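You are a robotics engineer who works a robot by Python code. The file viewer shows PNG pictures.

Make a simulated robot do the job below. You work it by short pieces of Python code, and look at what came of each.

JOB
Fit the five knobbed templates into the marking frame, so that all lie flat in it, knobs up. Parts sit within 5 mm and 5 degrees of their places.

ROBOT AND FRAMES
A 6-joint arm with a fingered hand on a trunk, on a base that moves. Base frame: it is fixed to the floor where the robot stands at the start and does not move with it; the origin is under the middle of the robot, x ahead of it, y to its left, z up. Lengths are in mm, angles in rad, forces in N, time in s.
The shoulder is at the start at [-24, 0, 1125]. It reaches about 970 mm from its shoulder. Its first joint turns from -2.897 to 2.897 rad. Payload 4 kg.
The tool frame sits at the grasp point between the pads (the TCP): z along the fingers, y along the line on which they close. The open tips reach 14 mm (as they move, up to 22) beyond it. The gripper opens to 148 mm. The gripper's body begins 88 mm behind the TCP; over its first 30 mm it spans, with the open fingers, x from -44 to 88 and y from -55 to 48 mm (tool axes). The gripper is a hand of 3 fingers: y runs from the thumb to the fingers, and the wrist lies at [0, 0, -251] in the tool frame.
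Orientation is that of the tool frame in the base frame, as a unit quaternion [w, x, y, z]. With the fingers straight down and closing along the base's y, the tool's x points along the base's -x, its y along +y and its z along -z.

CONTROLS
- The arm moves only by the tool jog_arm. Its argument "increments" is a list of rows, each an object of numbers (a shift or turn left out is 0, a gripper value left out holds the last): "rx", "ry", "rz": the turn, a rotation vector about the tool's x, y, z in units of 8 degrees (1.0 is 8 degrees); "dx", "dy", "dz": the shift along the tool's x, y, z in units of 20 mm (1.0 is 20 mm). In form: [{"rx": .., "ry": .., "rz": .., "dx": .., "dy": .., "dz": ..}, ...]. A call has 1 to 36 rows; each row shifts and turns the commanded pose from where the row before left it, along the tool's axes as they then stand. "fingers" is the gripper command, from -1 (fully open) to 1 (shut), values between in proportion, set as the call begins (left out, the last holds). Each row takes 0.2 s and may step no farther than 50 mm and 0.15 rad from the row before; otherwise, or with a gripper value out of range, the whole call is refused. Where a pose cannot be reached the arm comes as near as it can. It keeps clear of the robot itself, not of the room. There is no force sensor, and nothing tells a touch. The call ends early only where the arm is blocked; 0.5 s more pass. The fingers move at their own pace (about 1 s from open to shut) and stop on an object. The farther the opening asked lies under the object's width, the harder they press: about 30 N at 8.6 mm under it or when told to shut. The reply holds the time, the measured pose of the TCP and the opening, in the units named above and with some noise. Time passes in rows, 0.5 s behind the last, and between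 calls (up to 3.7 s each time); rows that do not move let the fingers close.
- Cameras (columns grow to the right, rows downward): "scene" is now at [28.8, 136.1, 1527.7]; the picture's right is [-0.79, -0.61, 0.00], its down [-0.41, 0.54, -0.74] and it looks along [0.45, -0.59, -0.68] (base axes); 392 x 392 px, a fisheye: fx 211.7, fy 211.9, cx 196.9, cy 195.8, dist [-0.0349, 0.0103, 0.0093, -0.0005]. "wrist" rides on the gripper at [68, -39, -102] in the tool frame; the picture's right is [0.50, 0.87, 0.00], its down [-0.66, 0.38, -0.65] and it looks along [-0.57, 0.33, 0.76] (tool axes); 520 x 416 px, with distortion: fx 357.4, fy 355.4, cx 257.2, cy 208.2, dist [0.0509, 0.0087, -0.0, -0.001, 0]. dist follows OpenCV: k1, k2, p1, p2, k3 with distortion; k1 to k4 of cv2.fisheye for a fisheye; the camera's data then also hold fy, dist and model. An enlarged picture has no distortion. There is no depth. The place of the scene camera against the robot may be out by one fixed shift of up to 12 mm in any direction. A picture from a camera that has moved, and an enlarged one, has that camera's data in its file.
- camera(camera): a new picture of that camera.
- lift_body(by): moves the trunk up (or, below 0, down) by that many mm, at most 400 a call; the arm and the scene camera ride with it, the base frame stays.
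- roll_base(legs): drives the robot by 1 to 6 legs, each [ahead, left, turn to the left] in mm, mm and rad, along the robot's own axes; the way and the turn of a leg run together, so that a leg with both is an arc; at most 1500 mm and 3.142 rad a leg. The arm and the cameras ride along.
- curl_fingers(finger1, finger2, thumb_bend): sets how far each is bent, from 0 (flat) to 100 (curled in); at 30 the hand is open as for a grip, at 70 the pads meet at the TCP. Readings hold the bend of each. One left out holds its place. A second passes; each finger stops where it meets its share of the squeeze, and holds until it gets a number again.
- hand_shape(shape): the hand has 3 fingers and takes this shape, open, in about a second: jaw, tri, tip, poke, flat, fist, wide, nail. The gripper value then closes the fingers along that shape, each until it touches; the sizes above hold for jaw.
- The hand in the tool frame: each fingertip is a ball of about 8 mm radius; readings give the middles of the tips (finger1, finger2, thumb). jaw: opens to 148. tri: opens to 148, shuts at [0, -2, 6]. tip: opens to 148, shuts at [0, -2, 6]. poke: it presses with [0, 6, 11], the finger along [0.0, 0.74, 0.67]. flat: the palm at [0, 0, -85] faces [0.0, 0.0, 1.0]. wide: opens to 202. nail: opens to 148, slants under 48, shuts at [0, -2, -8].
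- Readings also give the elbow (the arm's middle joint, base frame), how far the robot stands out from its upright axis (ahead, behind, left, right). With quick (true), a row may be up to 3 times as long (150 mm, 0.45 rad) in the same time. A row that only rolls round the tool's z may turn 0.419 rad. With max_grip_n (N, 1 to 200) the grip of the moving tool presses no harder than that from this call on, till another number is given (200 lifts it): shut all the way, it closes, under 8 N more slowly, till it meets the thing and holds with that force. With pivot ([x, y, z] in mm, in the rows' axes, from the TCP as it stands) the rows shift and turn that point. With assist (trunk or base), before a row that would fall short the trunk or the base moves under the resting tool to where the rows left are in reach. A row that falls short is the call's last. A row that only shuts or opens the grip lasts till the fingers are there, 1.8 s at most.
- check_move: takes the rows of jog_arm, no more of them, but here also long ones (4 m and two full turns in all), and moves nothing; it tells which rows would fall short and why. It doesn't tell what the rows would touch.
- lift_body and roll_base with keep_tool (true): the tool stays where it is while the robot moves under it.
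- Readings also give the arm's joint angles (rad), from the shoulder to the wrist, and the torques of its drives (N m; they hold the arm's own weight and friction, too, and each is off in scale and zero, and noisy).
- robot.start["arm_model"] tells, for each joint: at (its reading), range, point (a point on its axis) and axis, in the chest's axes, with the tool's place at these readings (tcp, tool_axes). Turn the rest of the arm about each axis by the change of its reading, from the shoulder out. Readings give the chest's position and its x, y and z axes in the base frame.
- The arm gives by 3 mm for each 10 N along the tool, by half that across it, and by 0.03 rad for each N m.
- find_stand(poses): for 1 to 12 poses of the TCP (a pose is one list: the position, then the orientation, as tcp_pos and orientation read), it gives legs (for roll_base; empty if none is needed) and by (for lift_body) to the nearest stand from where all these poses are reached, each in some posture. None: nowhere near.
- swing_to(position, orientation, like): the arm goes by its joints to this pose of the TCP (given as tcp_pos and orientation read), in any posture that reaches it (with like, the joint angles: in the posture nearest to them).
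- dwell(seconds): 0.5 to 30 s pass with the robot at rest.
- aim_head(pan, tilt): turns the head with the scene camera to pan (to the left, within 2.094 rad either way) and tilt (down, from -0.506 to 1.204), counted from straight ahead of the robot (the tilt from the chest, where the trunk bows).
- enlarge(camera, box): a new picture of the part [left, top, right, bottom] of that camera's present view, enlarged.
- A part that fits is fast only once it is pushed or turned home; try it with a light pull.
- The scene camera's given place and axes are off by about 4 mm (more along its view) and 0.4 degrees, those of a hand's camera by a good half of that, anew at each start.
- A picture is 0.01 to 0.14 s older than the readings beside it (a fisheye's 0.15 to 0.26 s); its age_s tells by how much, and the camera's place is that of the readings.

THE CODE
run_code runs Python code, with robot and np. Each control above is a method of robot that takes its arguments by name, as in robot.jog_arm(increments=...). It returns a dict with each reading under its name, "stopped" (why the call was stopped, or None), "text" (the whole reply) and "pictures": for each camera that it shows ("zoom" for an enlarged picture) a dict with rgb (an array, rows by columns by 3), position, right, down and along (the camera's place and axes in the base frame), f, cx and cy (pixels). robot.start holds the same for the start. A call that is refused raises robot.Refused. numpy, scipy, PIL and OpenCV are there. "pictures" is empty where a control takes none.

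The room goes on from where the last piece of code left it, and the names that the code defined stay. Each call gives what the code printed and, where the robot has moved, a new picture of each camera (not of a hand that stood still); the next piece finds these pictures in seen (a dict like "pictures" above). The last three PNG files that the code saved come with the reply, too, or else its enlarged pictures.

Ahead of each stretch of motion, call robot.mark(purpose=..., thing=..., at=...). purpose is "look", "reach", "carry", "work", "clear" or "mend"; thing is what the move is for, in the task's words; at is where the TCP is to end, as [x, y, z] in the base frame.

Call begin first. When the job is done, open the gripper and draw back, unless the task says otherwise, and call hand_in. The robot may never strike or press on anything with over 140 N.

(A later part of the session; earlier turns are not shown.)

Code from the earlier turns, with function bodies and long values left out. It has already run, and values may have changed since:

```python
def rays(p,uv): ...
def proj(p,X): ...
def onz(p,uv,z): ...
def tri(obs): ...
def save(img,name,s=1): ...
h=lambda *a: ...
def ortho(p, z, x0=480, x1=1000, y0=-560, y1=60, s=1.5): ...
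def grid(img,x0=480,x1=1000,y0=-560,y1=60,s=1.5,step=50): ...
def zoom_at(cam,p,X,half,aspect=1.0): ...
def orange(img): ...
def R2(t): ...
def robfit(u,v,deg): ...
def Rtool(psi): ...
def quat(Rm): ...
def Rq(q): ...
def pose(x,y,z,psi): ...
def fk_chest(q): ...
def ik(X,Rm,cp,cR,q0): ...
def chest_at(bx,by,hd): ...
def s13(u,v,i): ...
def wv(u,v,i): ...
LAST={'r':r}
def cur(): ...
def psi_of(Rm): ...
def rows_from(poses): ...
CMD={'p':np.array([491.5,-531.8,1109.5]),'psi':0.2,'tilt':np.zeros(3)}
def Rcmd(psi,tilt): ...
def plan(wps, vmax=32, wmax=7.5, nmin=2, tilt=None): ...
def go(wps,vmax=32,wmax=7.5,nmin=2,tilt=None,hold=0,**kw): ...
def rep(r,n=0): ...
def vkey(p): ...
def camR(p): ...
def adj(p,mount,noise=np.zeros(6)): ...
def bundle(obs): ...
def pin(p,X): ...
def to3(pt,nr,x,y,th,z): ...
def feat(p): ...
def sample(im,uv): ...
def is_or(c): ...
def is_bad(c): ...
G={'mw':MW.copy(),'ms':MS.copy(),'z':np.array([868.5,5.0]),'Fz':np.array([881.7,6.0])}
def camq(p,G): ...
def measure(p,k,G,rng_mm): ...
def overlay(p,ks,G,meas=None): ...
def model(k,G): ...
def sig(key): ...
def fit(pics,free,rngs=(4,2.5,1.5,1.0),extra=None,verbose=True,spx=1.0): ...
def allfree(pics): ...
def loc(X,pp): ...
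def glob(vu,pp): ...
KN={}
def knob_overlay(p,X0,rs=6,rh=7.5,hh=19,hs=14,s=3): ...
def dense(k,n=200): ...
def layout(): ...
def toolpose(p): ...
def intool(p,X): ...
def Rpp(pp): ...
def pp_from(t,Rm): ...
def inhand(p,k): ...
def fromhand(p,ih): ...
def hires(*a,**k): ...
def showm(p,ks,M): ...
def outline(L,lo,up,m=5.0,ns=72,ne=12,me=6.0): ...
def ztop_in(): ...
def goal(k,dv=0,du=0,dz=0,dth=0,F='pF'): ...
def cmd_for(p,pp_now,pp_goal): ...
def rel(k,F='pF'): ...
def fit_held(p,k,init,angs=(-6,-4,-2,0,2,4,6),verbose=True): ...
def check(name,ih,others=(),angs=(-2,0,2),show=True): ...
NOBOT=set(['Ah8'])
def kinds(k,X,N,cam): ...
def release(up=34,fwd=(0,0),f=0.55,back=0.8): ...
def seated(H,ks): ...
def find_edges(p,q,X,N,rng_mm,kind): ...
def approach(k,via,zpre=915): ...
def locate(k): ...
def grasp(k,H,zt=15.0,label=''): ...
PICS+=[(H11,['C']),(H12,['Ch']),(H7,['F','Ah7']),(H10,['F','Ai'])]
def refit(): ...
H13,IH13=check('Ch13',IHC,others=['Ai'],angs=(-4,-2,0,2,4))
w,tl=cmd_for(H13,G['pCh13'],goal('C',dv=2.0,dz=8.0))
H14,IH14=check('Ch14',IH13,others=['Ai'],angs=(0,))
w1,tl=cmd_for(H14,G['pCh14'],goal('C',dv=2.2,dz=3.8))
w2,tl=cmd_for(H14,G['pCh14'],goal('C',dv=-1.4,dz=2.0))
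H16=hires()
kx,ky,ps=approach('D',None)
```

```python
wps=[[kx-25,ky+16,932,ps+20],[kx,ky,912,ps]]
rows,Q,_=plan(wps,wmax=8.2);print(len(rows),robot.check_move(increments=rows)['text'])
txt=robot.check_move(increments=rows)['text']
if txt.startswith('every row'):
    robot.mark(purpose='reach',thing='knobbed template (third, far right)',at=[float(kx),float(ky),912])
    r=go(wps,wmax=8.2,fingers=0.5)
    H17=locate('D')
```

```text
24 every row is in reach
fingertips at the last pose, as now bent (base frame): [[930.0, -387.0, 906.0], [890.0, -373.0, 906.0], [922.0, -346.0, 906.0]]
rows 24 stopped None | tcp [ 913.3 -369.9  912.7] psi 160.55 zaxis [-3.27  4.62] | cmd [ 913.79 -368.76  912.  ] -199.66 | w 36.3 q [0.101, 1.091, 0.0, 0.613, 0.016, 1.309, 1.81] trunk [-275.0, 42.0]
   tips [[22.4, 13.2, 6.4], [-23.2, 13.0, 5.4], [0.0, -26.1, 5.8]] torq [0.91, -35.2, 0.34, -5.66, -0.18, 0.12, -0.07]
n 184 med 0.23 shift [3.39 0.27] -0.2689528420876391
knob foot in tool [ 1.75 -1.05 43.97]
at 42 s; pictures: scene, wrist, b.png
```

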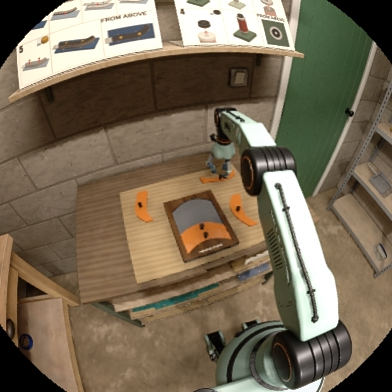

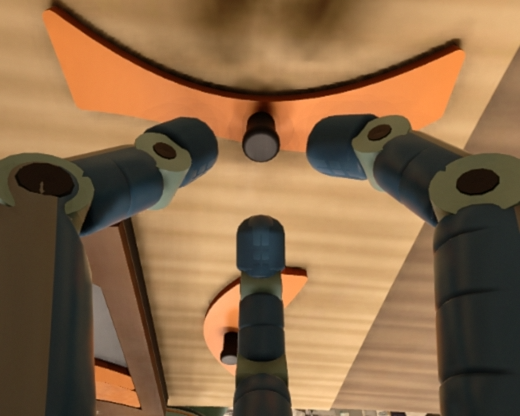

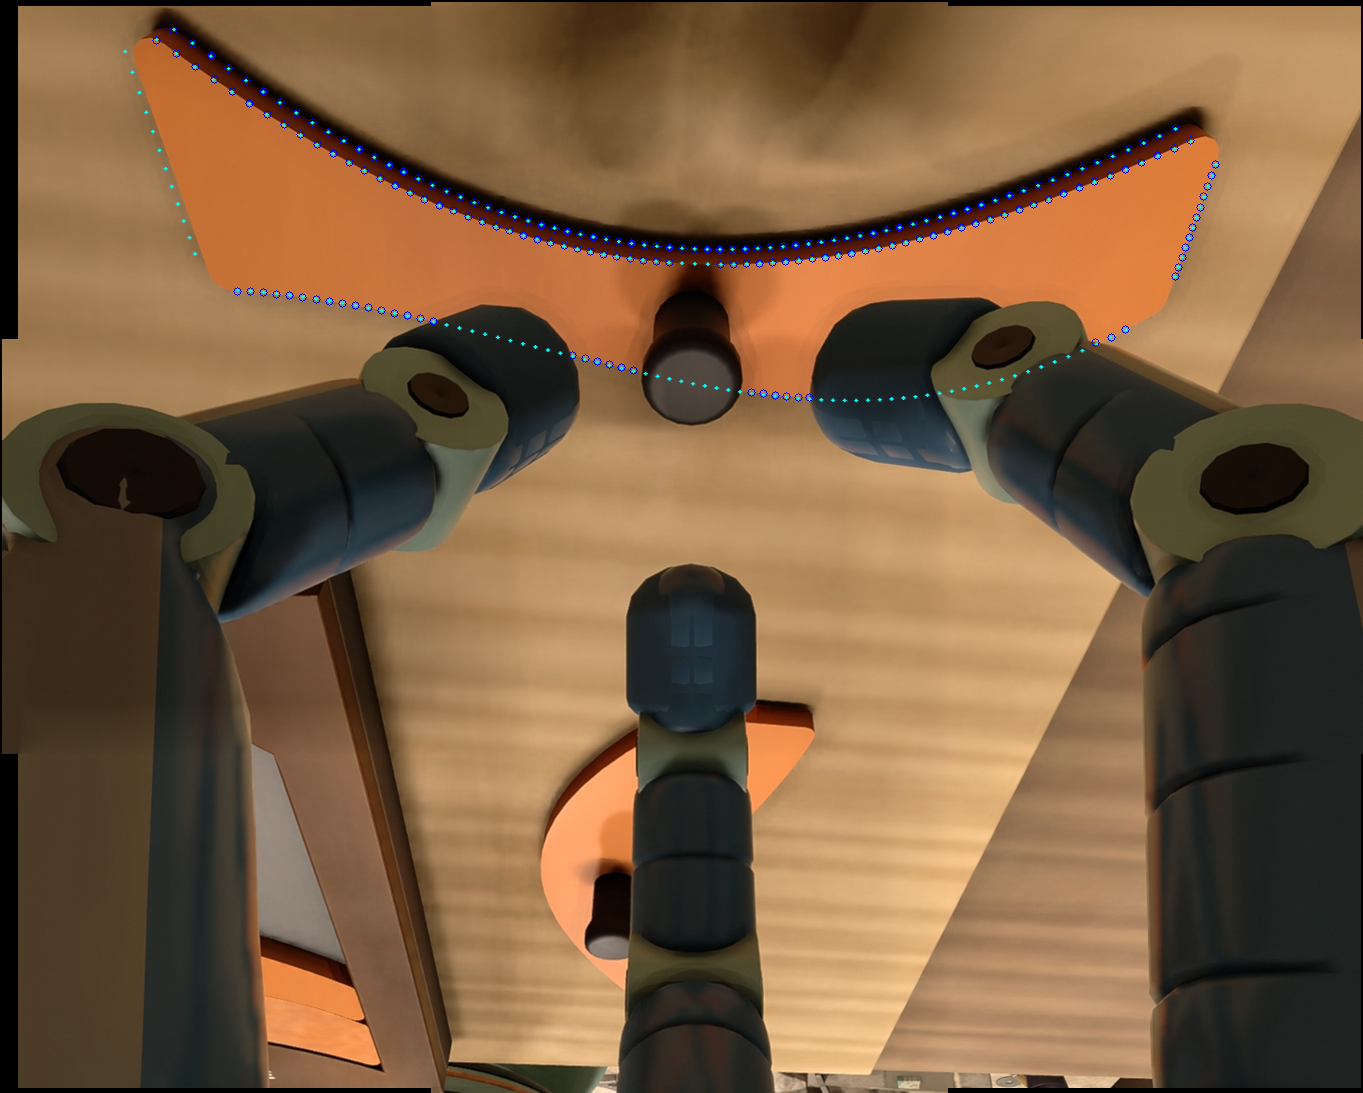

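```python
for rg,spx in((5,20),(4,10),(3,5),(2,2),(1,1)): fit([(H17,['D','E','F'])],[vkey(H17)],rngs=(rg,),verbose=False,spx=spx)
print(G[vkey(H17)])
PICS+=[(H17,['D','E','F']),(H16,['F'])]
refit();VN=layout()
for k in G:
    if isinstance(k,tuple) and any(vkey(p)==k for p,_ in PICS):print(np.array(k),G[k])
G['pDn']=G['pD'].copy()
M=fit([(H17,['D','E','F'])],[vkey(H17)],rngs=(.7,));save(showm(H17,['D','E','F'],M),'a.png')
```

```text
[-3.07  0.38  0.75  0.36  0.2  -0.78]
mw [-1.21  0.73 -0.27  1.7  -1.73  2.42]
z [867.71   5.85]
Fz [880.66   6.7 ]
pF [ 694.56 -223.03    0.11]
sA [159.41 -26.42  -0.   -14.2   -0.01  -0.     5.48  -5.39 -10.57   4.68  -0.04]
sC [159.31 -29.99  -5.51 -10.39   4.6    0.01  10.41   6.75 -14.37   0.92  -0.  ]
sD [159.34 -24.59   6.6  -14.16   0.92  -0.     4.24   6.29  -7.64  -3.73  -0.01]
sB [159.39 -31.68   6.5   -7.52  -3.7    0.03  10.77  -0.34 -13.33  -4.65   0.02]
sE [159.41 -34.31  -0.19 -13.21  -4.56   0.06   6.04  -3.51 -17.11   1.4    0.  ]
sF [160.9  -78.23  -0.04 -14.23  -0.     0.02 110.73  -3.69 -17.04   1.35  -0.01]
A mismatch -0.05 0.04
C mismatch 0.07 0.12
D mismatch 0.15 0.15
B mismatch -0.18 0.12
E mismatch -0.09 0.1
slack 4.782374061093606 0.1047504353498241
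[  28.8  136.1 1527.7] [ 0.35  0.33 -0.12  0.81 -0.08  2.28]
[ 189.3 -270.2 1212.3] [-0.4  -0.14  0.11 -2.52  1.01  0.21]
[ 289.4 -113.5 1517.9] [-0.04 -0.48  0.07  0.1  -0.95 -0.7 ]
[ 422.8 -571.7 1211.7] [ 0.61 -0.21  0.43  1.08 -0.46  0.71]
[ 584.  -412.9 1111.6] [-0.31 -0.53  1.16  0.02 -0.2   0.59]
[ 656.5 -140.8 1028.5] [ 0.14  0.3  -0.71 -1.48  0.86 -1.62]
[655.7 -69.9 988.7] [ 0.54 -0.6  -0.6  -1.48 -1.17 -1.3 ]
[ 560.5 -241.3  997.2] [-0.02  0.64 -0.04  0.73 -0.86 -0.7 ]
[ 565.5 -241.4 1030.9] [ 0.04 -0.32  0.16 -0.46 -0.54 -0.51]
[ 823.6 -207.9 1015.6] [ 0.32  0.71 -0.48  2.07 -1.62 -0.01]
[ 824.3 -205.5  984.5] [-0. -0. -0.  0. -0.  0.]
[ 608.5 -235.9 1033. ] [-0.35  0.2  -0.57 -0.54  1.11  1.52]
[ 992.7 -355.1 1013.8] [-0.88  0.1   0.58 -0.03  0.69 -0.9 ]
n 329 median abs 0.11536979201733547 outliers 0.0
[ 992.7 -355.1 1013.8] [-0.88  0.09  0.58  0.06  0.67 -0.91] +- [0.04 0.18 0.07 0.9  0.29 0.24]
at 42 s; pictures: a.png
```

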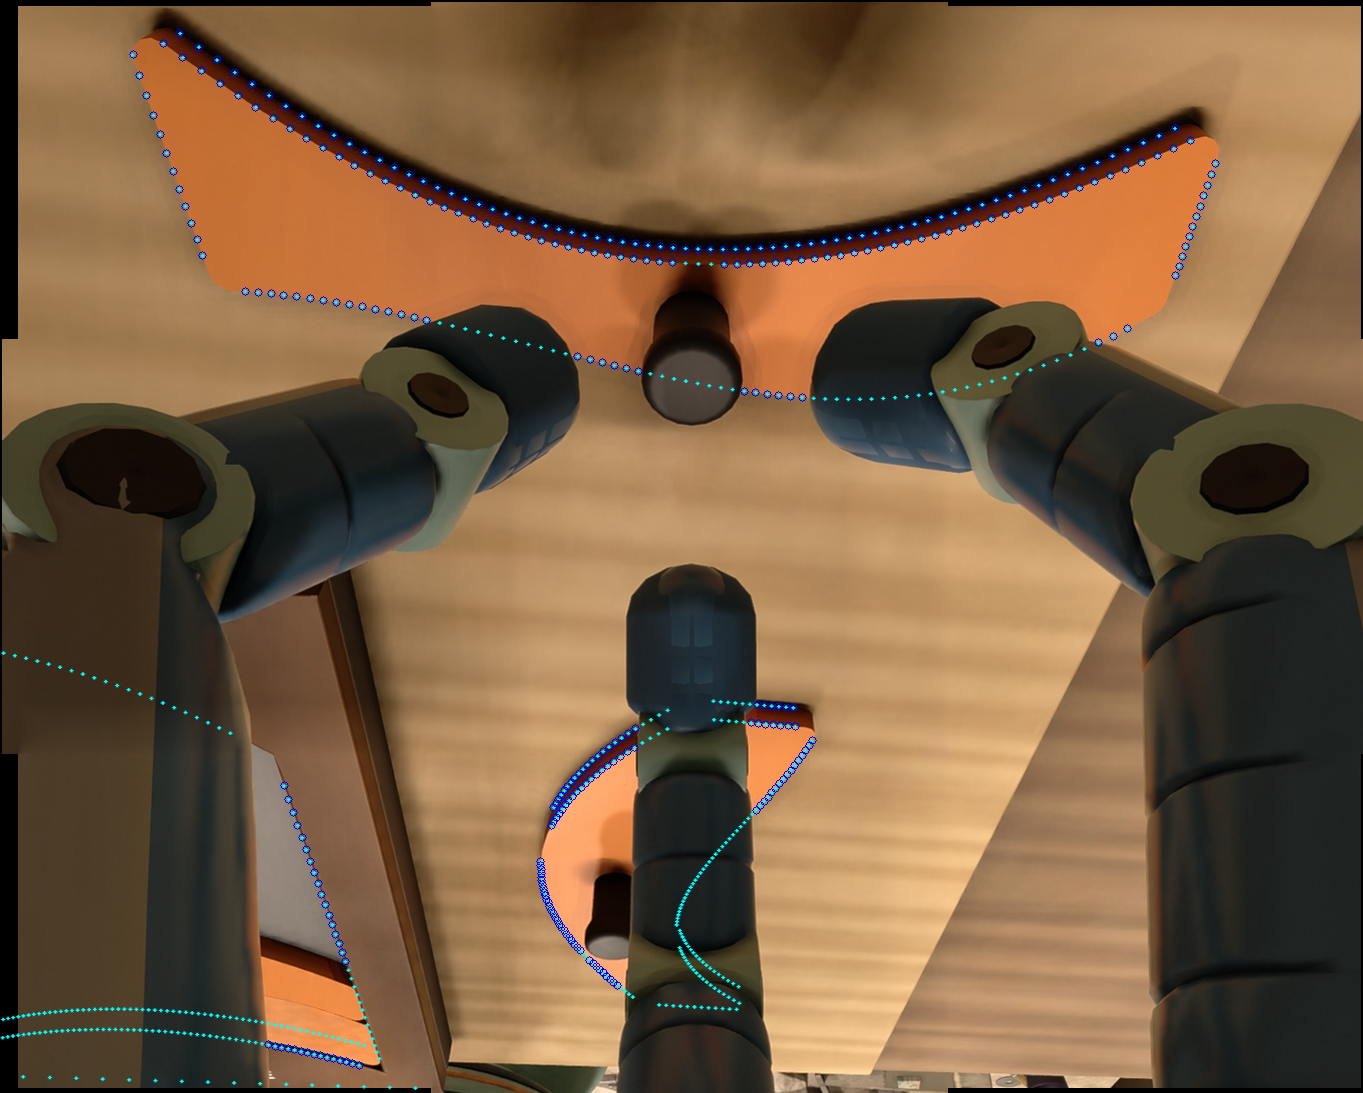

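```python
def grasp(k,H,zt=15.0,label=''):
    kk=k+'z';G['p'+kk]=np.r_[G['p'+k+'n'],G['z'][0],0,0]
    ex=lambda g:g['p'+kk][4:]/0.003
    fit([(H,[kk])],['p'+kk],rngs=(1.5,1,.6),verbose=False,extra=ex)
    pp=G['p'+kk];X=np.r_[glob(KN[k],pp[:3]),pp[3]];f=intool(H,X);print('knob foot in tool',f)
    t,Rm=toolpose(H);d=X-(t+Rm@np.array([0,0.5,zt]));print('move',d)
    assert np.linalg.norm(d[:2])<8
    e=CMD['p']+d;ps=CMD['psi']
    robot.mark(purpose='reach',thing=label,at=[float(a) for a in e])
    go([[e[0],e[1],e[2]+14,ps],[e[0],e[1],e[2],ps]],vmax=11)
    r=robot.jog_arm(increments=[dict(dx=0.)]*2,fingers=1,max_grip_n=20);LAST['r']=r;rep(r)
    Hn=hires();camq(Hn,G);t,Rm=toolpose(Hn);o=t+Rm@np.array([0,0,13.0])
    init=np.r_[o[:2]-R2(pp[2])@KN[k],pp[2],o[2],0,0]
    M=fit_held(Hn,k+'h',init);ih=inhand(Hn,k+'h');print(ih[0]);save(showm(Hn,[k+'h'],M),'a.png')
    return Hn,ih
H18,IHD=grasp('D',H17,label='knobbed template (third)')
```

```text
knob foot in tool [ 0.92 -0.37 44.91]
move [  1.05   0.6  -29.91]
rows 5 stopped None | tcp [ 915.  -368.9  881. ] psi 160.66 zaxis [-1.64  2.31] | cmd [ 914.84 -368.16  882.09] -199.66 | w 36.3 q [0.099, 1.136, 0.0, 0.609, 0.016, 1.269, 1.808] trunk [-275.0, 42.0]
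   tips [[22.4, 13.2, 6.4], [-23.2, 13.0, 5.4], [0.0, -26.1, 5.8]] torq [1.18, -36.25, -0.27, -5.64, -0.15, 0.05, -0.06]
rows 0 stopped None | tcp [ 915.1 -369.   881. ] psi 160.66 zaxis [-1.64  2.31] | cmd [ 914.84 -368.16  882.09] -199.66 | w 8.2 q [0.099, 1.136, 0.0, 0.609, 0.016, 1.267, 1.808] trunk [-275.0, 42.0]
   tips [[12.0, 6.6, 5.5], [-10.5, 5.0, 5.4], [-0.7, -9.7, 5.0]] torq [0.75, -36.01, -0.25, -5.84, -0.09, 0.12, -0.09]
n 161 median abs 0.3294357816441998 outliers 0.0
pDh [ 917.25 -370.6   189.78  869.39    1.54   -2.37] +- [0.04 0.1  0.05 0.06 0.13 0.12]
[ 2.29  2.27 12.29]
at 45 s; pictures: scene, wrist, a.png
```

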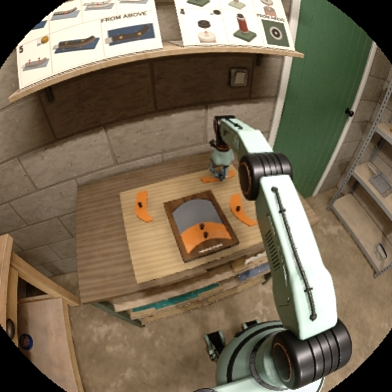

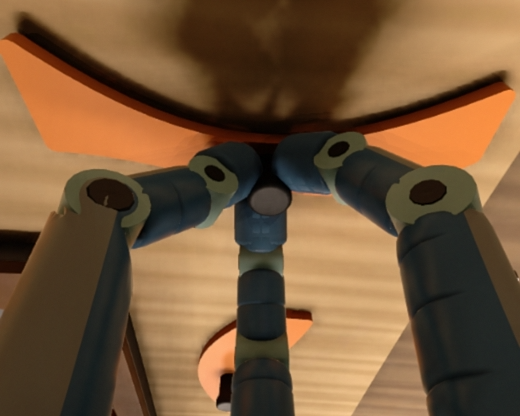

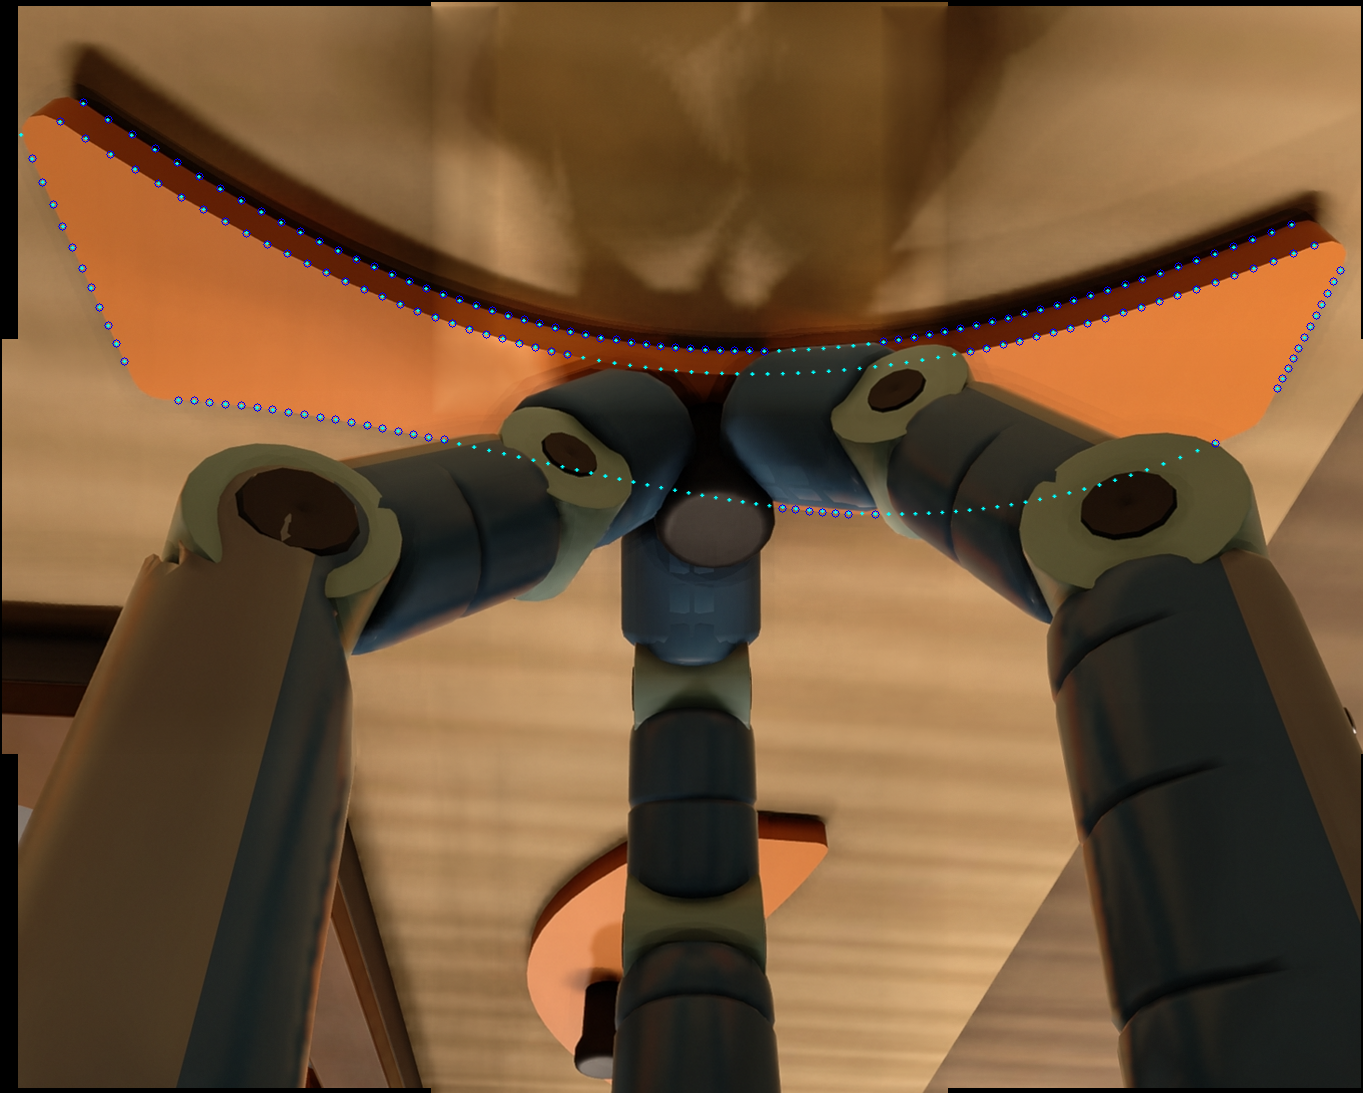

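```python
w,tl=cmd_for(H18,G['pDh'],goal('D',dv=1.5,dz=10.0,dth=2*np.pi));print(w,np.degrees(tl))
c=CMD['p'].copy();ps=CMD['psi']
wps=[[c[0]-1,c[1]+1,c[2]+22,ps+2],[c[0]-25,c[1]+18,930,ps+25],[w[0]+22,w[1]-10,928,w[3]-8],[w[0]+3,w[1],914,w[3]],w]
rows,Q,_=plan(wps,vmax=22,wmax=8.0,tilt=tl);txt=robot.check_move(increments=rows)['text'];print(len(rows),txt)
assert txt.startswith('every row')
robot.mark(purpose='carry',thing='knobbed template (third)',at=[float(a) for a in w[:3]])
r=go(wps,vmax=22,wmax=8.0,tilt=tl)
G['pCi']=goal('C',dv=-1.27)[:3];G['pAi']=goal('A',dv=-.9,du=-.27)[:3]
seated(H16,['Ai','Ci'])
H19,IH19=check('Dh19',IHD,others=['Ci'],angs=(-4,-2,0,2,4))
```

```text
[ 716.73 -224.15  902.48  -23.03] [ 1.39 -2.46  0.  ]
26 every row is in reach
fingertips at the last pose, as now bent (base frame): [[708.0, -215.0, 898.0], [728.0, -224.0, 897.0], [713.0, -233.0, 897.0]]
rows 26 stopped None | tcp [ 717.8 -225.1  901.7] psi -22.93 zaxis [38.11 26.94] | cmd [ 716.73 -224.15  902.48] -23.03 | w 8.2 q [-0.14, 0.522, 0.0, 1.817, 0.007, 0.63, -1.035] trunk [-275.0, 42.0]
   tips [[12.0, 6.6, 5.5], [-9.0, 4.8, 6.1], [-0.7, -9.7, 5.0]] torq [0.16, -25.0, 0.09, -4.15, -0.14, 0.04, -0.06]
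Ai dv -0.84 du -0.31 dth -0.11
Ci dv -1.20 du -0.01 dth 0.01
   F n 201 med 0.09;   Ai n 55 med 0.15;   Ci n 120 med 0.29; view [-0.34  0.2  -0.57 -0.53  1.11  1.51]
   F n 146 med 0.17;   Ci n 72 med 0.20;   Dh19 n 158 med 0.47; view [ 0.63  0.12 -0.67 -1.02  0.78 -0.41]
Dh19 dv 1.28 du -1.25 dth -0.94 dz 9.98 | roll(v) 0.38 pitch(u) 0.25 | underside over rim 2.8..3.9
   in hand [ 2.45  2.71 12.44] turned [-0.07 -0.29  0.66]
at 51 s; pictures: scene, wrist, a.png
```

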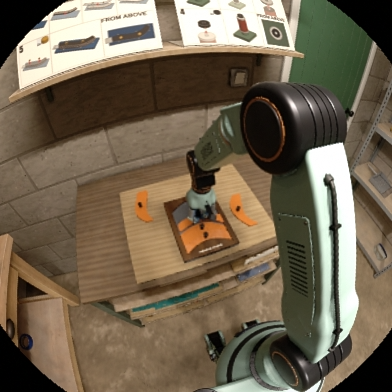

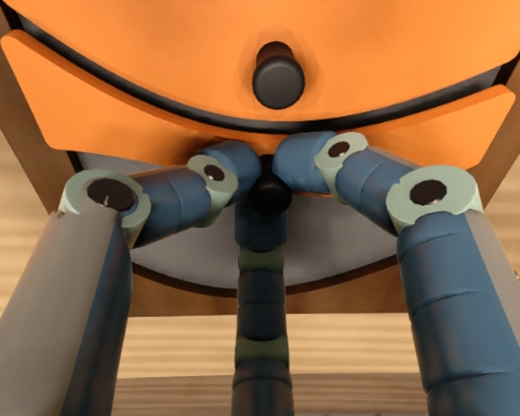

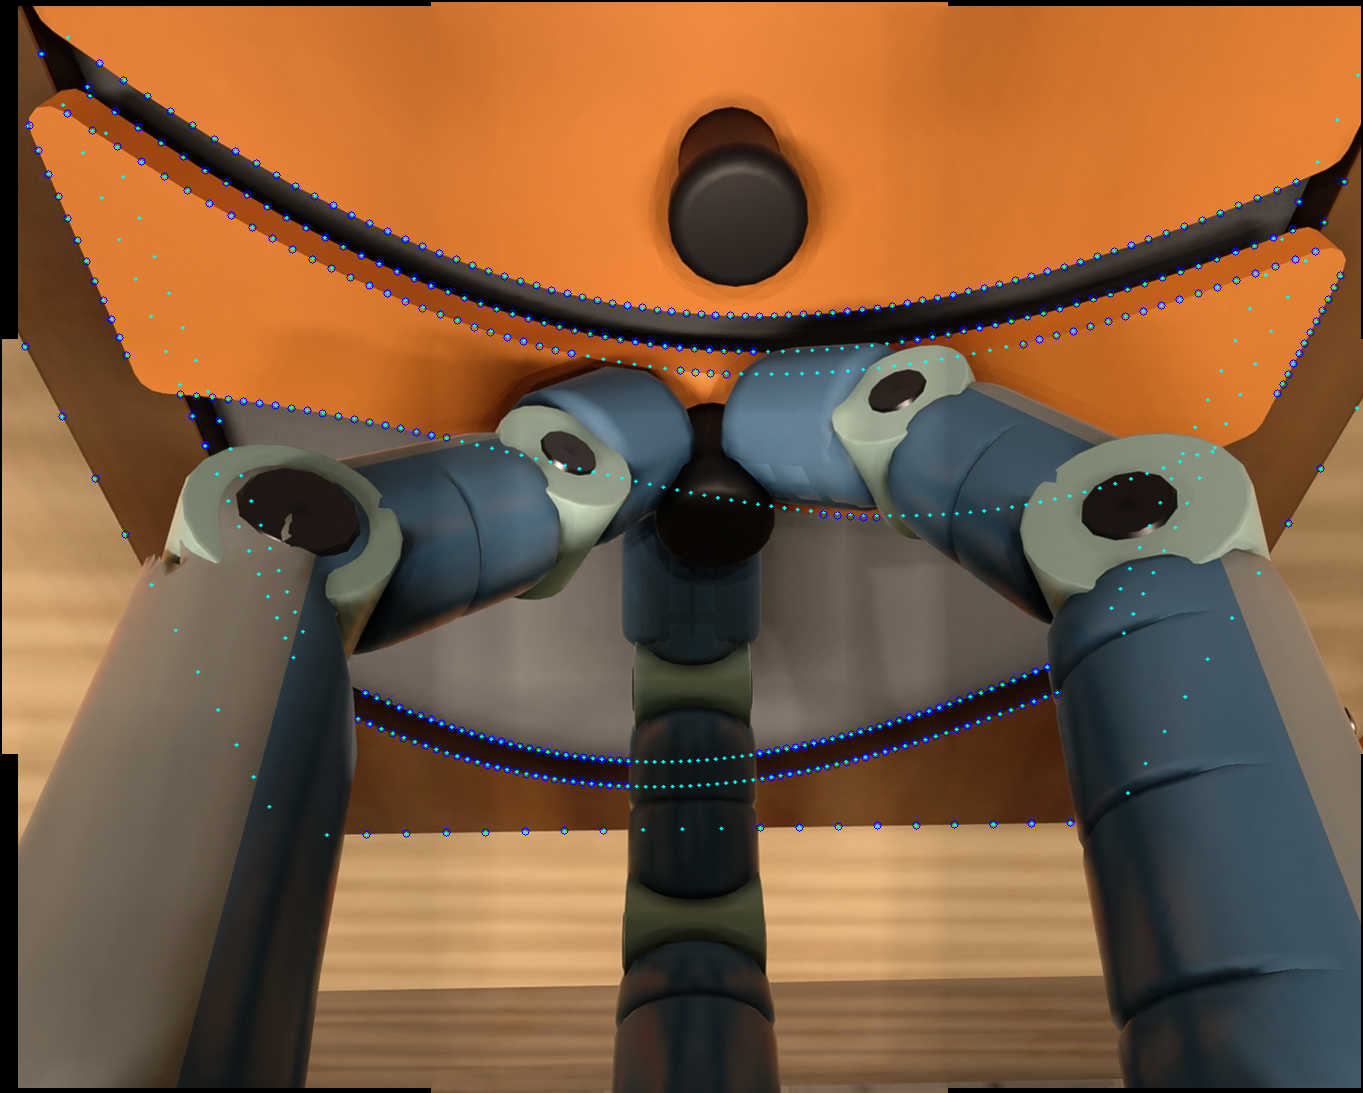

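```python
w,tl=cmd_for(H19,G['pDh19'],goal('D',dv=1.0,dz=7.8));print(w,np.degrees(tl))
robot.mark(purpose='carry',thing='knobbed template (third)',at=[float(a) for a in w[:3]])
r=go([w],tilt=tl,nmin=2)
H20,IH20=check('Dh20',IH19,others=['Ci'],angs=(0,),show=False)
```

```text
[ 716.3  -222.86  900.32  -22.08] [ 1.09 -2.73  0.  ]
rows 2 stopped None | tcp [ 716.3 -224.4  900.4] psi -22.00 zaxis [44.23 17.88] | cmd [ 716.3  -222.86  900.32] -22.08 | w 7.9 q [-0.147, 0.524, 0.0, 1.822, -0.014, 0.618, -1.028] trunk [-275.0, 42.0]
   tips [[12.4, 7.7, 5.4], [-9.0, 4.8, 6.1], [-0.7, -9.7, 5.0]] torq [0.03, -24.97, -0.25, -4.39, -0.13, 0.06, 0.01]
   F n 147 med 0.19;   Ci n 70 med 0.23;   Dh20 n 157 med 0.48; view [ 0.51 -0.02  1.11 -0.29  0.97 -0.53]
Dh20 dv 0.82 du 0.16 dth 0.52 dz 8.27 | roll(v) -0.60 pitch(u) -0.04 | underside over rim 0.7..2.4
   in hand [ 2.49  2.72 12.38] turned [ 0.31 -0.09 -0.46]
at 51 s; pictures: scene, wrist, 319_zoom.png, 320_zoom.png, 321_zoom.png
```

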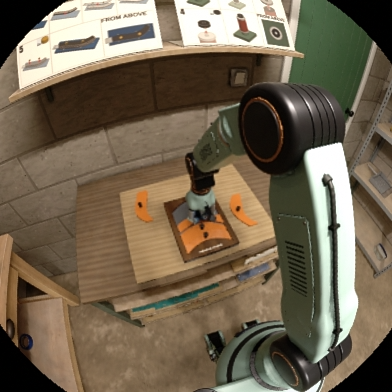

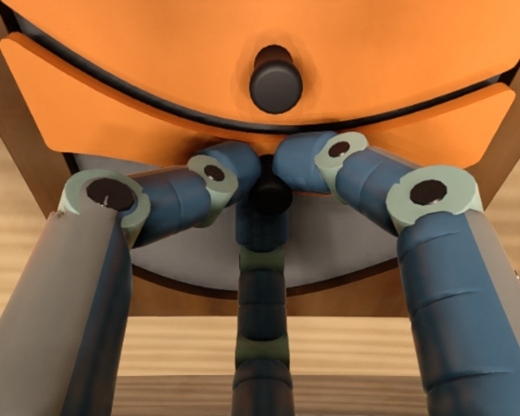

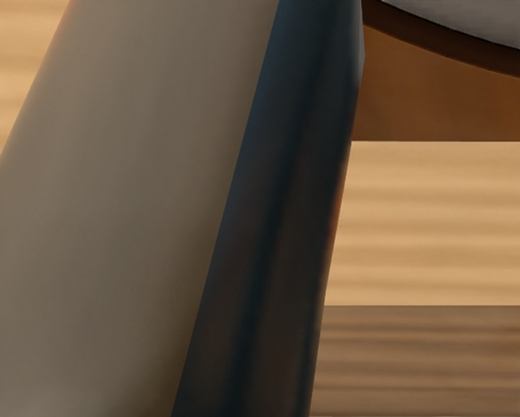

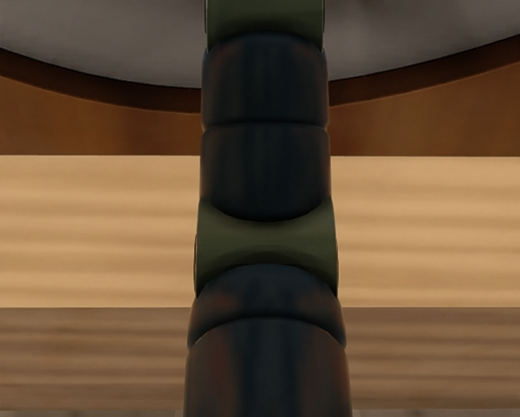

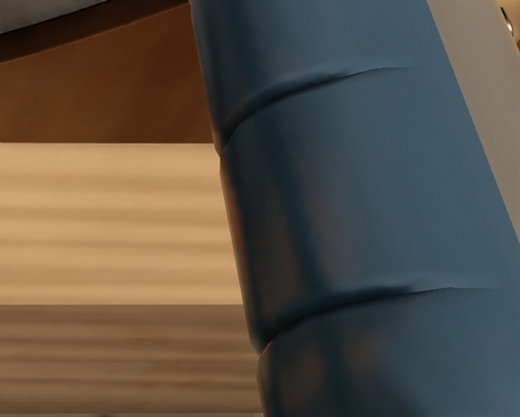

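```python
def insert(k,H,name,dv1,dv2,dz2=2.0,label='',keep=True):
    now=G['p'+name];g1=goal(k,dv=dv1,dz=3.8);g2=goal(k,dv=dv2,dz=dz2)
    if keep: g1[4:]=now[4:];g2[4:]=now[4:]
    w1,tl=cmd_for(H,now,g1);w2,tl=cmd_for(H,now,g2);print(w1,w2)
    robot.mark(purpose='carry',thing=label,at=[float(a) for a in w2[:3]])
    go([w1,w2],tilt=tl,vmax=3)
insert('D',H20,'Dh20',0.8,-1.7,label='knobbed template (third)')
NOBOT.add('Dh21')
H21,IH21=check('Dh21',IH20,others=[],angs=(0,))
```

```text
[ 716.27 -223.03  895.85  -22.6 ] [ 713.78 -223.31  894.05  -22.6 ]
rows 5 stopped None | tcp [ 713.6 -225.   894.9] psi -22.34 zaxis [43.87 15.78] | cmd [ 713.78 -223.31  894.05] -22.6 | w 8.4 q [-0.147, 0.531, 0.0, 1.833, -0.016, 0.6, -1.019] trunk [-275.0, 42.0]
   tips [[12.4, 7.7, 5.4], [-9.0, 4.8, 6.1], [-0.7, -9.7, 5.0]] torq [0.08, -26.06, 0.04, -4.03, -0.17, 0.06, -0.04]
   F n 142 med 0.16;   Dh21 n 94 med 0.10; view [-0.06  0.06 -0.32  0.31  0.11  1.15]
Dh21 dv -1.39 du -0.44 dth 0.25 dz 2.51 | roll(v) -0.24 pitch(u) -0.53 | underside over rim -4.8..-3.9
   in hand [ 2.2   2.42 12.26] turned [-0.51 -0.23 -0.16]
at 53 s; pictures: scene, wrist, a.png
```

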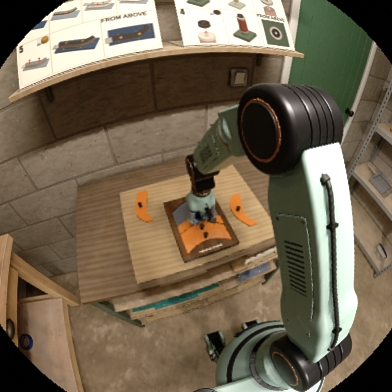

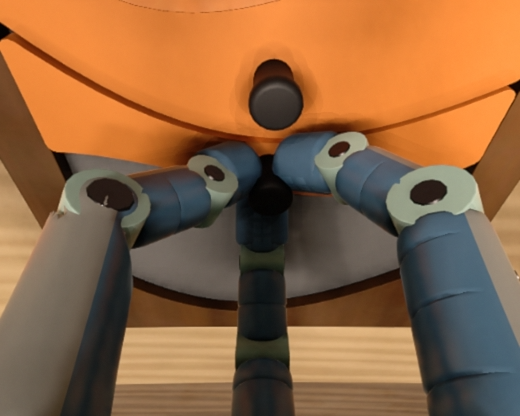

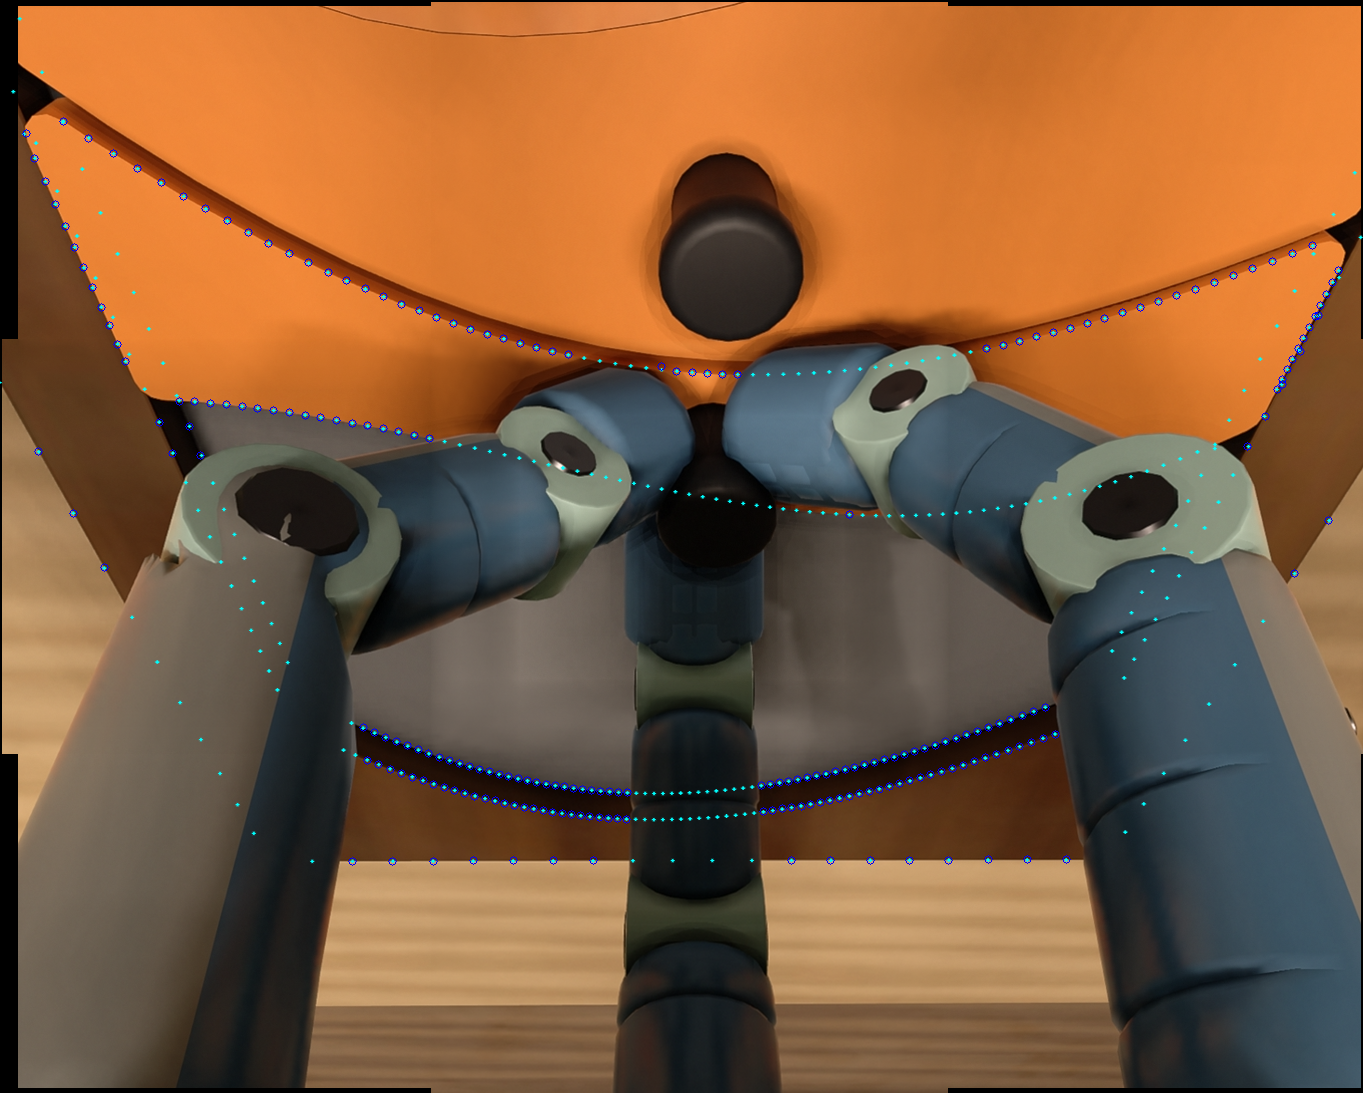

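```python
robot.mark(purpose='clear',thing='knobbed template (third)',at=[float(CMD['p'][0]+3),float(CMD['p'][1]),float(CMD['p'][2]+35)])
release(fwd=(2,0),back=0.2)
G['pDi']=goal('D',dv=-1.2)[:3]
H22=hires();seated(H22,['Ci','Di'])
kx,ky,ps=approach('B',None);print(kx,ky,ps)
```

```text
rows 6 stopped None | tcp [ 714.3 -225.   929.1] psi -22.37 zaxis [2.74 3.54] | cmd [ 715.98 -223.28  929.55] -22.6 | w 34.1 q [-0.15, 0.489, 0.0, 1.775, -0.026, 0.745, -1.007] trunk [-275.0, 42.0]
   tips [[21.4, 12.0, 6.2], [-20.7, 13.3, 5.9], [0.4, -25.4, 6.3]] torq [0.21, -24.34, 0.17, -4.62, -0.09, 0.17, -0.05]
Ci dv -1.42 du 0.00 dth 0.05
Di dv -1.62 du -0.65 dth -0.21
   F n 171 med 0.10;   Ci n 76 med 0.18;   Di n 131 med 0.13; view [-0.15 -0.43 -1.2  -1.19  0.84 -0.11]
841.5216098345139 -15.068751709513707 66.52405959125197
at 54 s; pictures: scene, wrist, a.png
```

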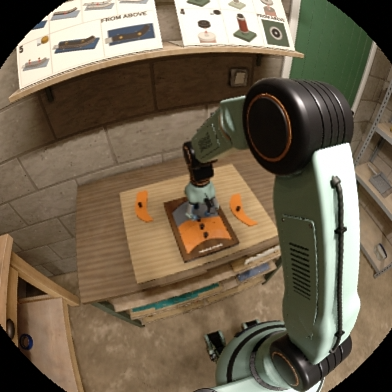

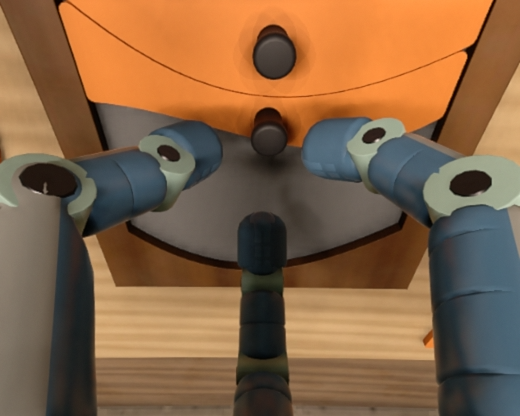

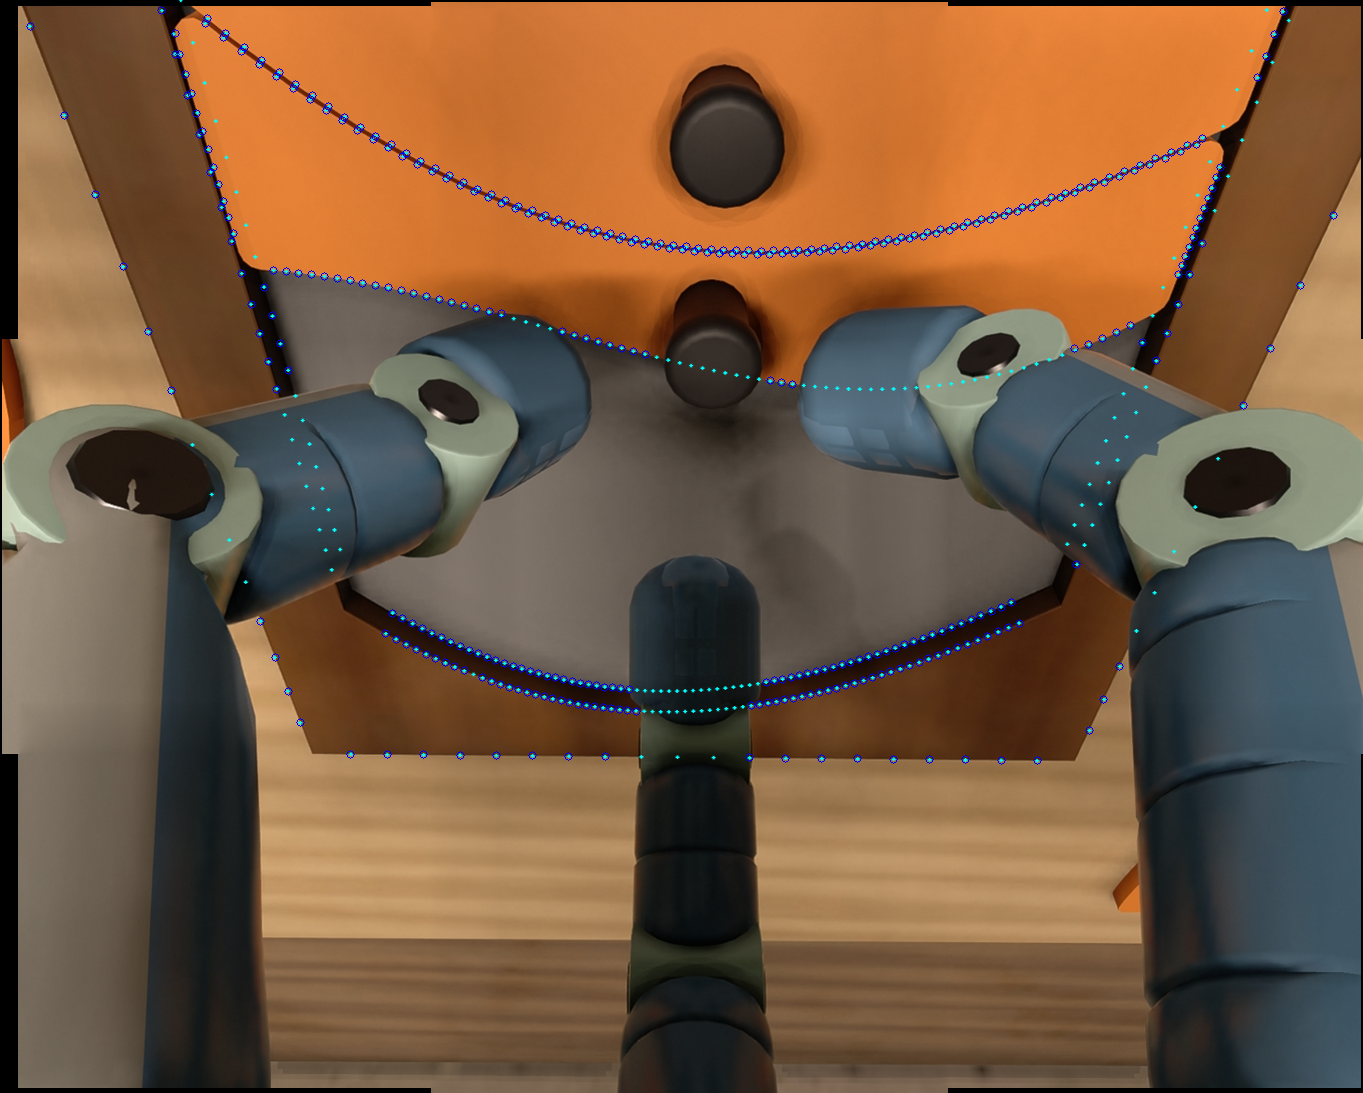

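```python
wps=[[kx-15,ky-25,930,ps-8],[kx,ky,912,ps]]
rows,Q,_=plan(wps,wmax=8.0);txt=robot.check_move(increments=rows)['text'];print(len(rows),txt)
assert txt.startswith('every row')
robot.mark(purpose='reach',thing='knobbed template (fourth, far left)',at=[float(kx),float(ky),912])
r=go(wps,wmax=8.0,fingers=0.5)
H23=hires();camq(H23,G)
def locate2(H,k):
    for rg,spx in((5,20),(4,10),(3,5),(2,2),(1,1),(.6,1)): M=fit([(H,[k])],[vkey(H)],rngs=(rg,),verbose=False,spx=spx)
    m=M[0];r0=((pin(camq(H,G),model(m[1],G)[0][m[2]])-m[3])*m[4]).sum(1)
    print('n',len(r0),'med %.2f'%np.median(abs(r0)),'view',G[vkey(H)]);G['p'+k+'n']=G['p'+k].copy()
    print('knob foot in tool',intool(H,np.r_[glob(KN[k],G['p'+k]),G['z'][0]]))
    save(showm(H,[k],M),'a.png')
locate2(H23,'B')
```

```text
13 every row is in reach
fingertips at the last pose, as now bent (base frame): [[821.0, -30.0, 906.0], [837.0, 9.0, 906.0], [864.0, -25.0, 906.0]]
rows 13 stopped None | tcp [841.1 -14.7 912.3] psi 66.74 zaxis [-3.34 -2.2 ] | cmd [841.52 -15.07 912.  ] 66.52 | w 38.3 q [-0.429, 1.028, 0.0, 0.77, -0.059, 1.229, -2.286] trunk [-275.0, 42.0]
   tips [[22.8, 13.5, 5.1], [-23.3, 13.2, 6.0], [-0.1, -27.0, 5.7]] torq [-0.4, -35.72, -0.09, -5.49, -0.11, 0.13, 0.01]
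n 183 med 0.10 view [ 0.03  0.09  0.66 -1.06 -0.23 -0.84]
knob foot in tool [-0.02  1.29 43.78]
at 57 s; pictures: scene, wrist, a.png
```

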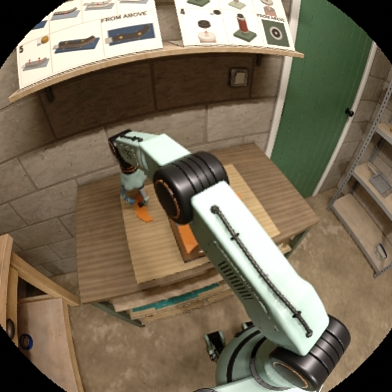

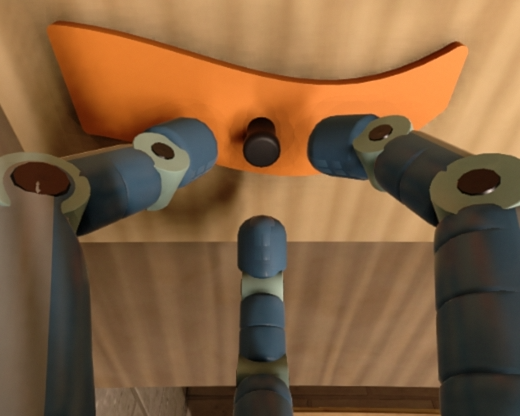

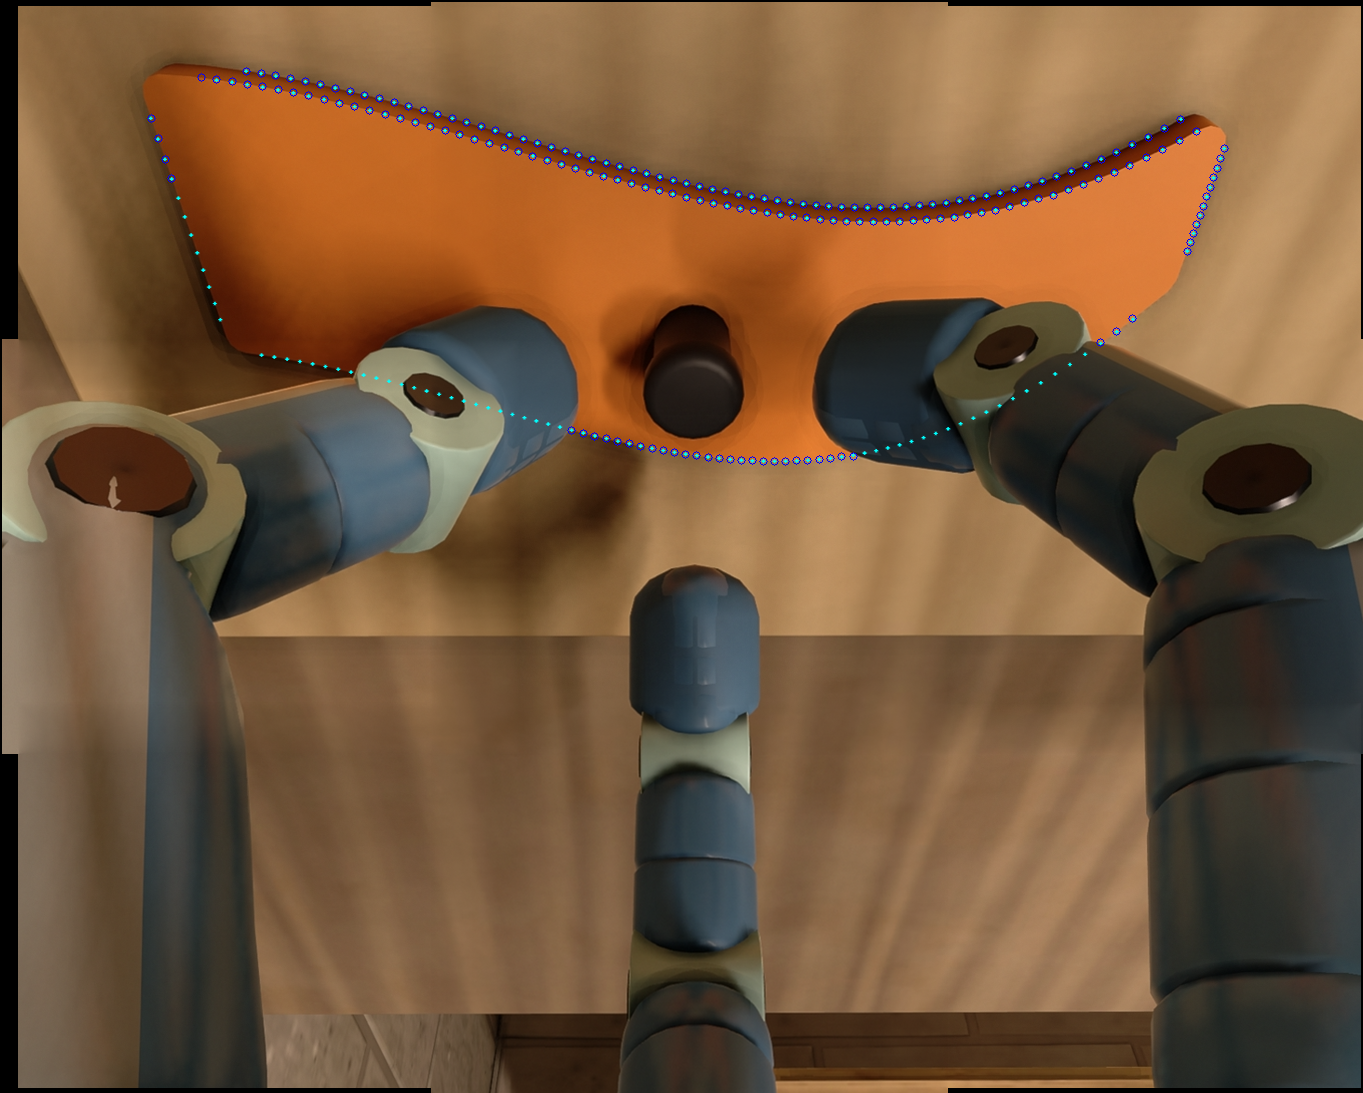

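```python
def is_or(c): return ((c[...,0]-c[...,1])/(c[...,0]+1)>0.27)&((c[...,0]-c[...,2])/(c[...,0]+1)>0.52)&((c[...,0]>120)|((c[...,0]>75)&((c[...,0]-c[...,1])/(c[...,0]+1)>0.55)))
H24,IHB=grasp('B',H23,label='knobbed template (fourth)')
```

```text
knob foot in tool [-0.02  1.3  43.78]
move [ -0.8    0.26 -28.78]
rows 5 stopped None | tcp [839.2 -15.6 883.4] psi 66.59 zaxis [-1.67 -1.1 ] | cmd [840.72 -14.8  883.22] 66.52 | w 38.3 q [-0.428, 1.058, 0.0, 0.789, -0.059, 1.176, -2.283] trunk [-275.0, 42.0]
   tips [[22.8, 13.5, 5.1], [-23.3, 13.2, 6.0], [-0.1, -27.0, 5.7]] torq [-0.54, -35.54, -0.02, -5.08, -0.12, 0.08, -0.11]
rows 0 stopped None | tcp [839.3 -15.6 883.4] psi 66.59 zaxis [-1.67 -1.1 ] | cmd [840.72 -14.8  883.22] 66.52 | w 11.8 q [-0.428, 1.058, 0.0, 0.791, -0.059, 1.175, -2.283] trunk [-275.0, 42.0]
   tips [[9.5, 6.0, 5.8], [-8.8, 5.2, 4.5], [-0.1, -12.5, 4.9]] torq [-0.3, -35.32, 0.19, -5.63, -0.16, 0.12, -0.06]
n 186 median abs 0.25016415248373325 outliers 0.0
pBh [842.47 -15.89  95.33 870.17   0.59   0.84] +- [0.12 0.03 0.05 0.05 0.09 0.14]
[ 0.36 -0.71 13.18]
at 61 s; pictures: scene, wrist, a.png
```

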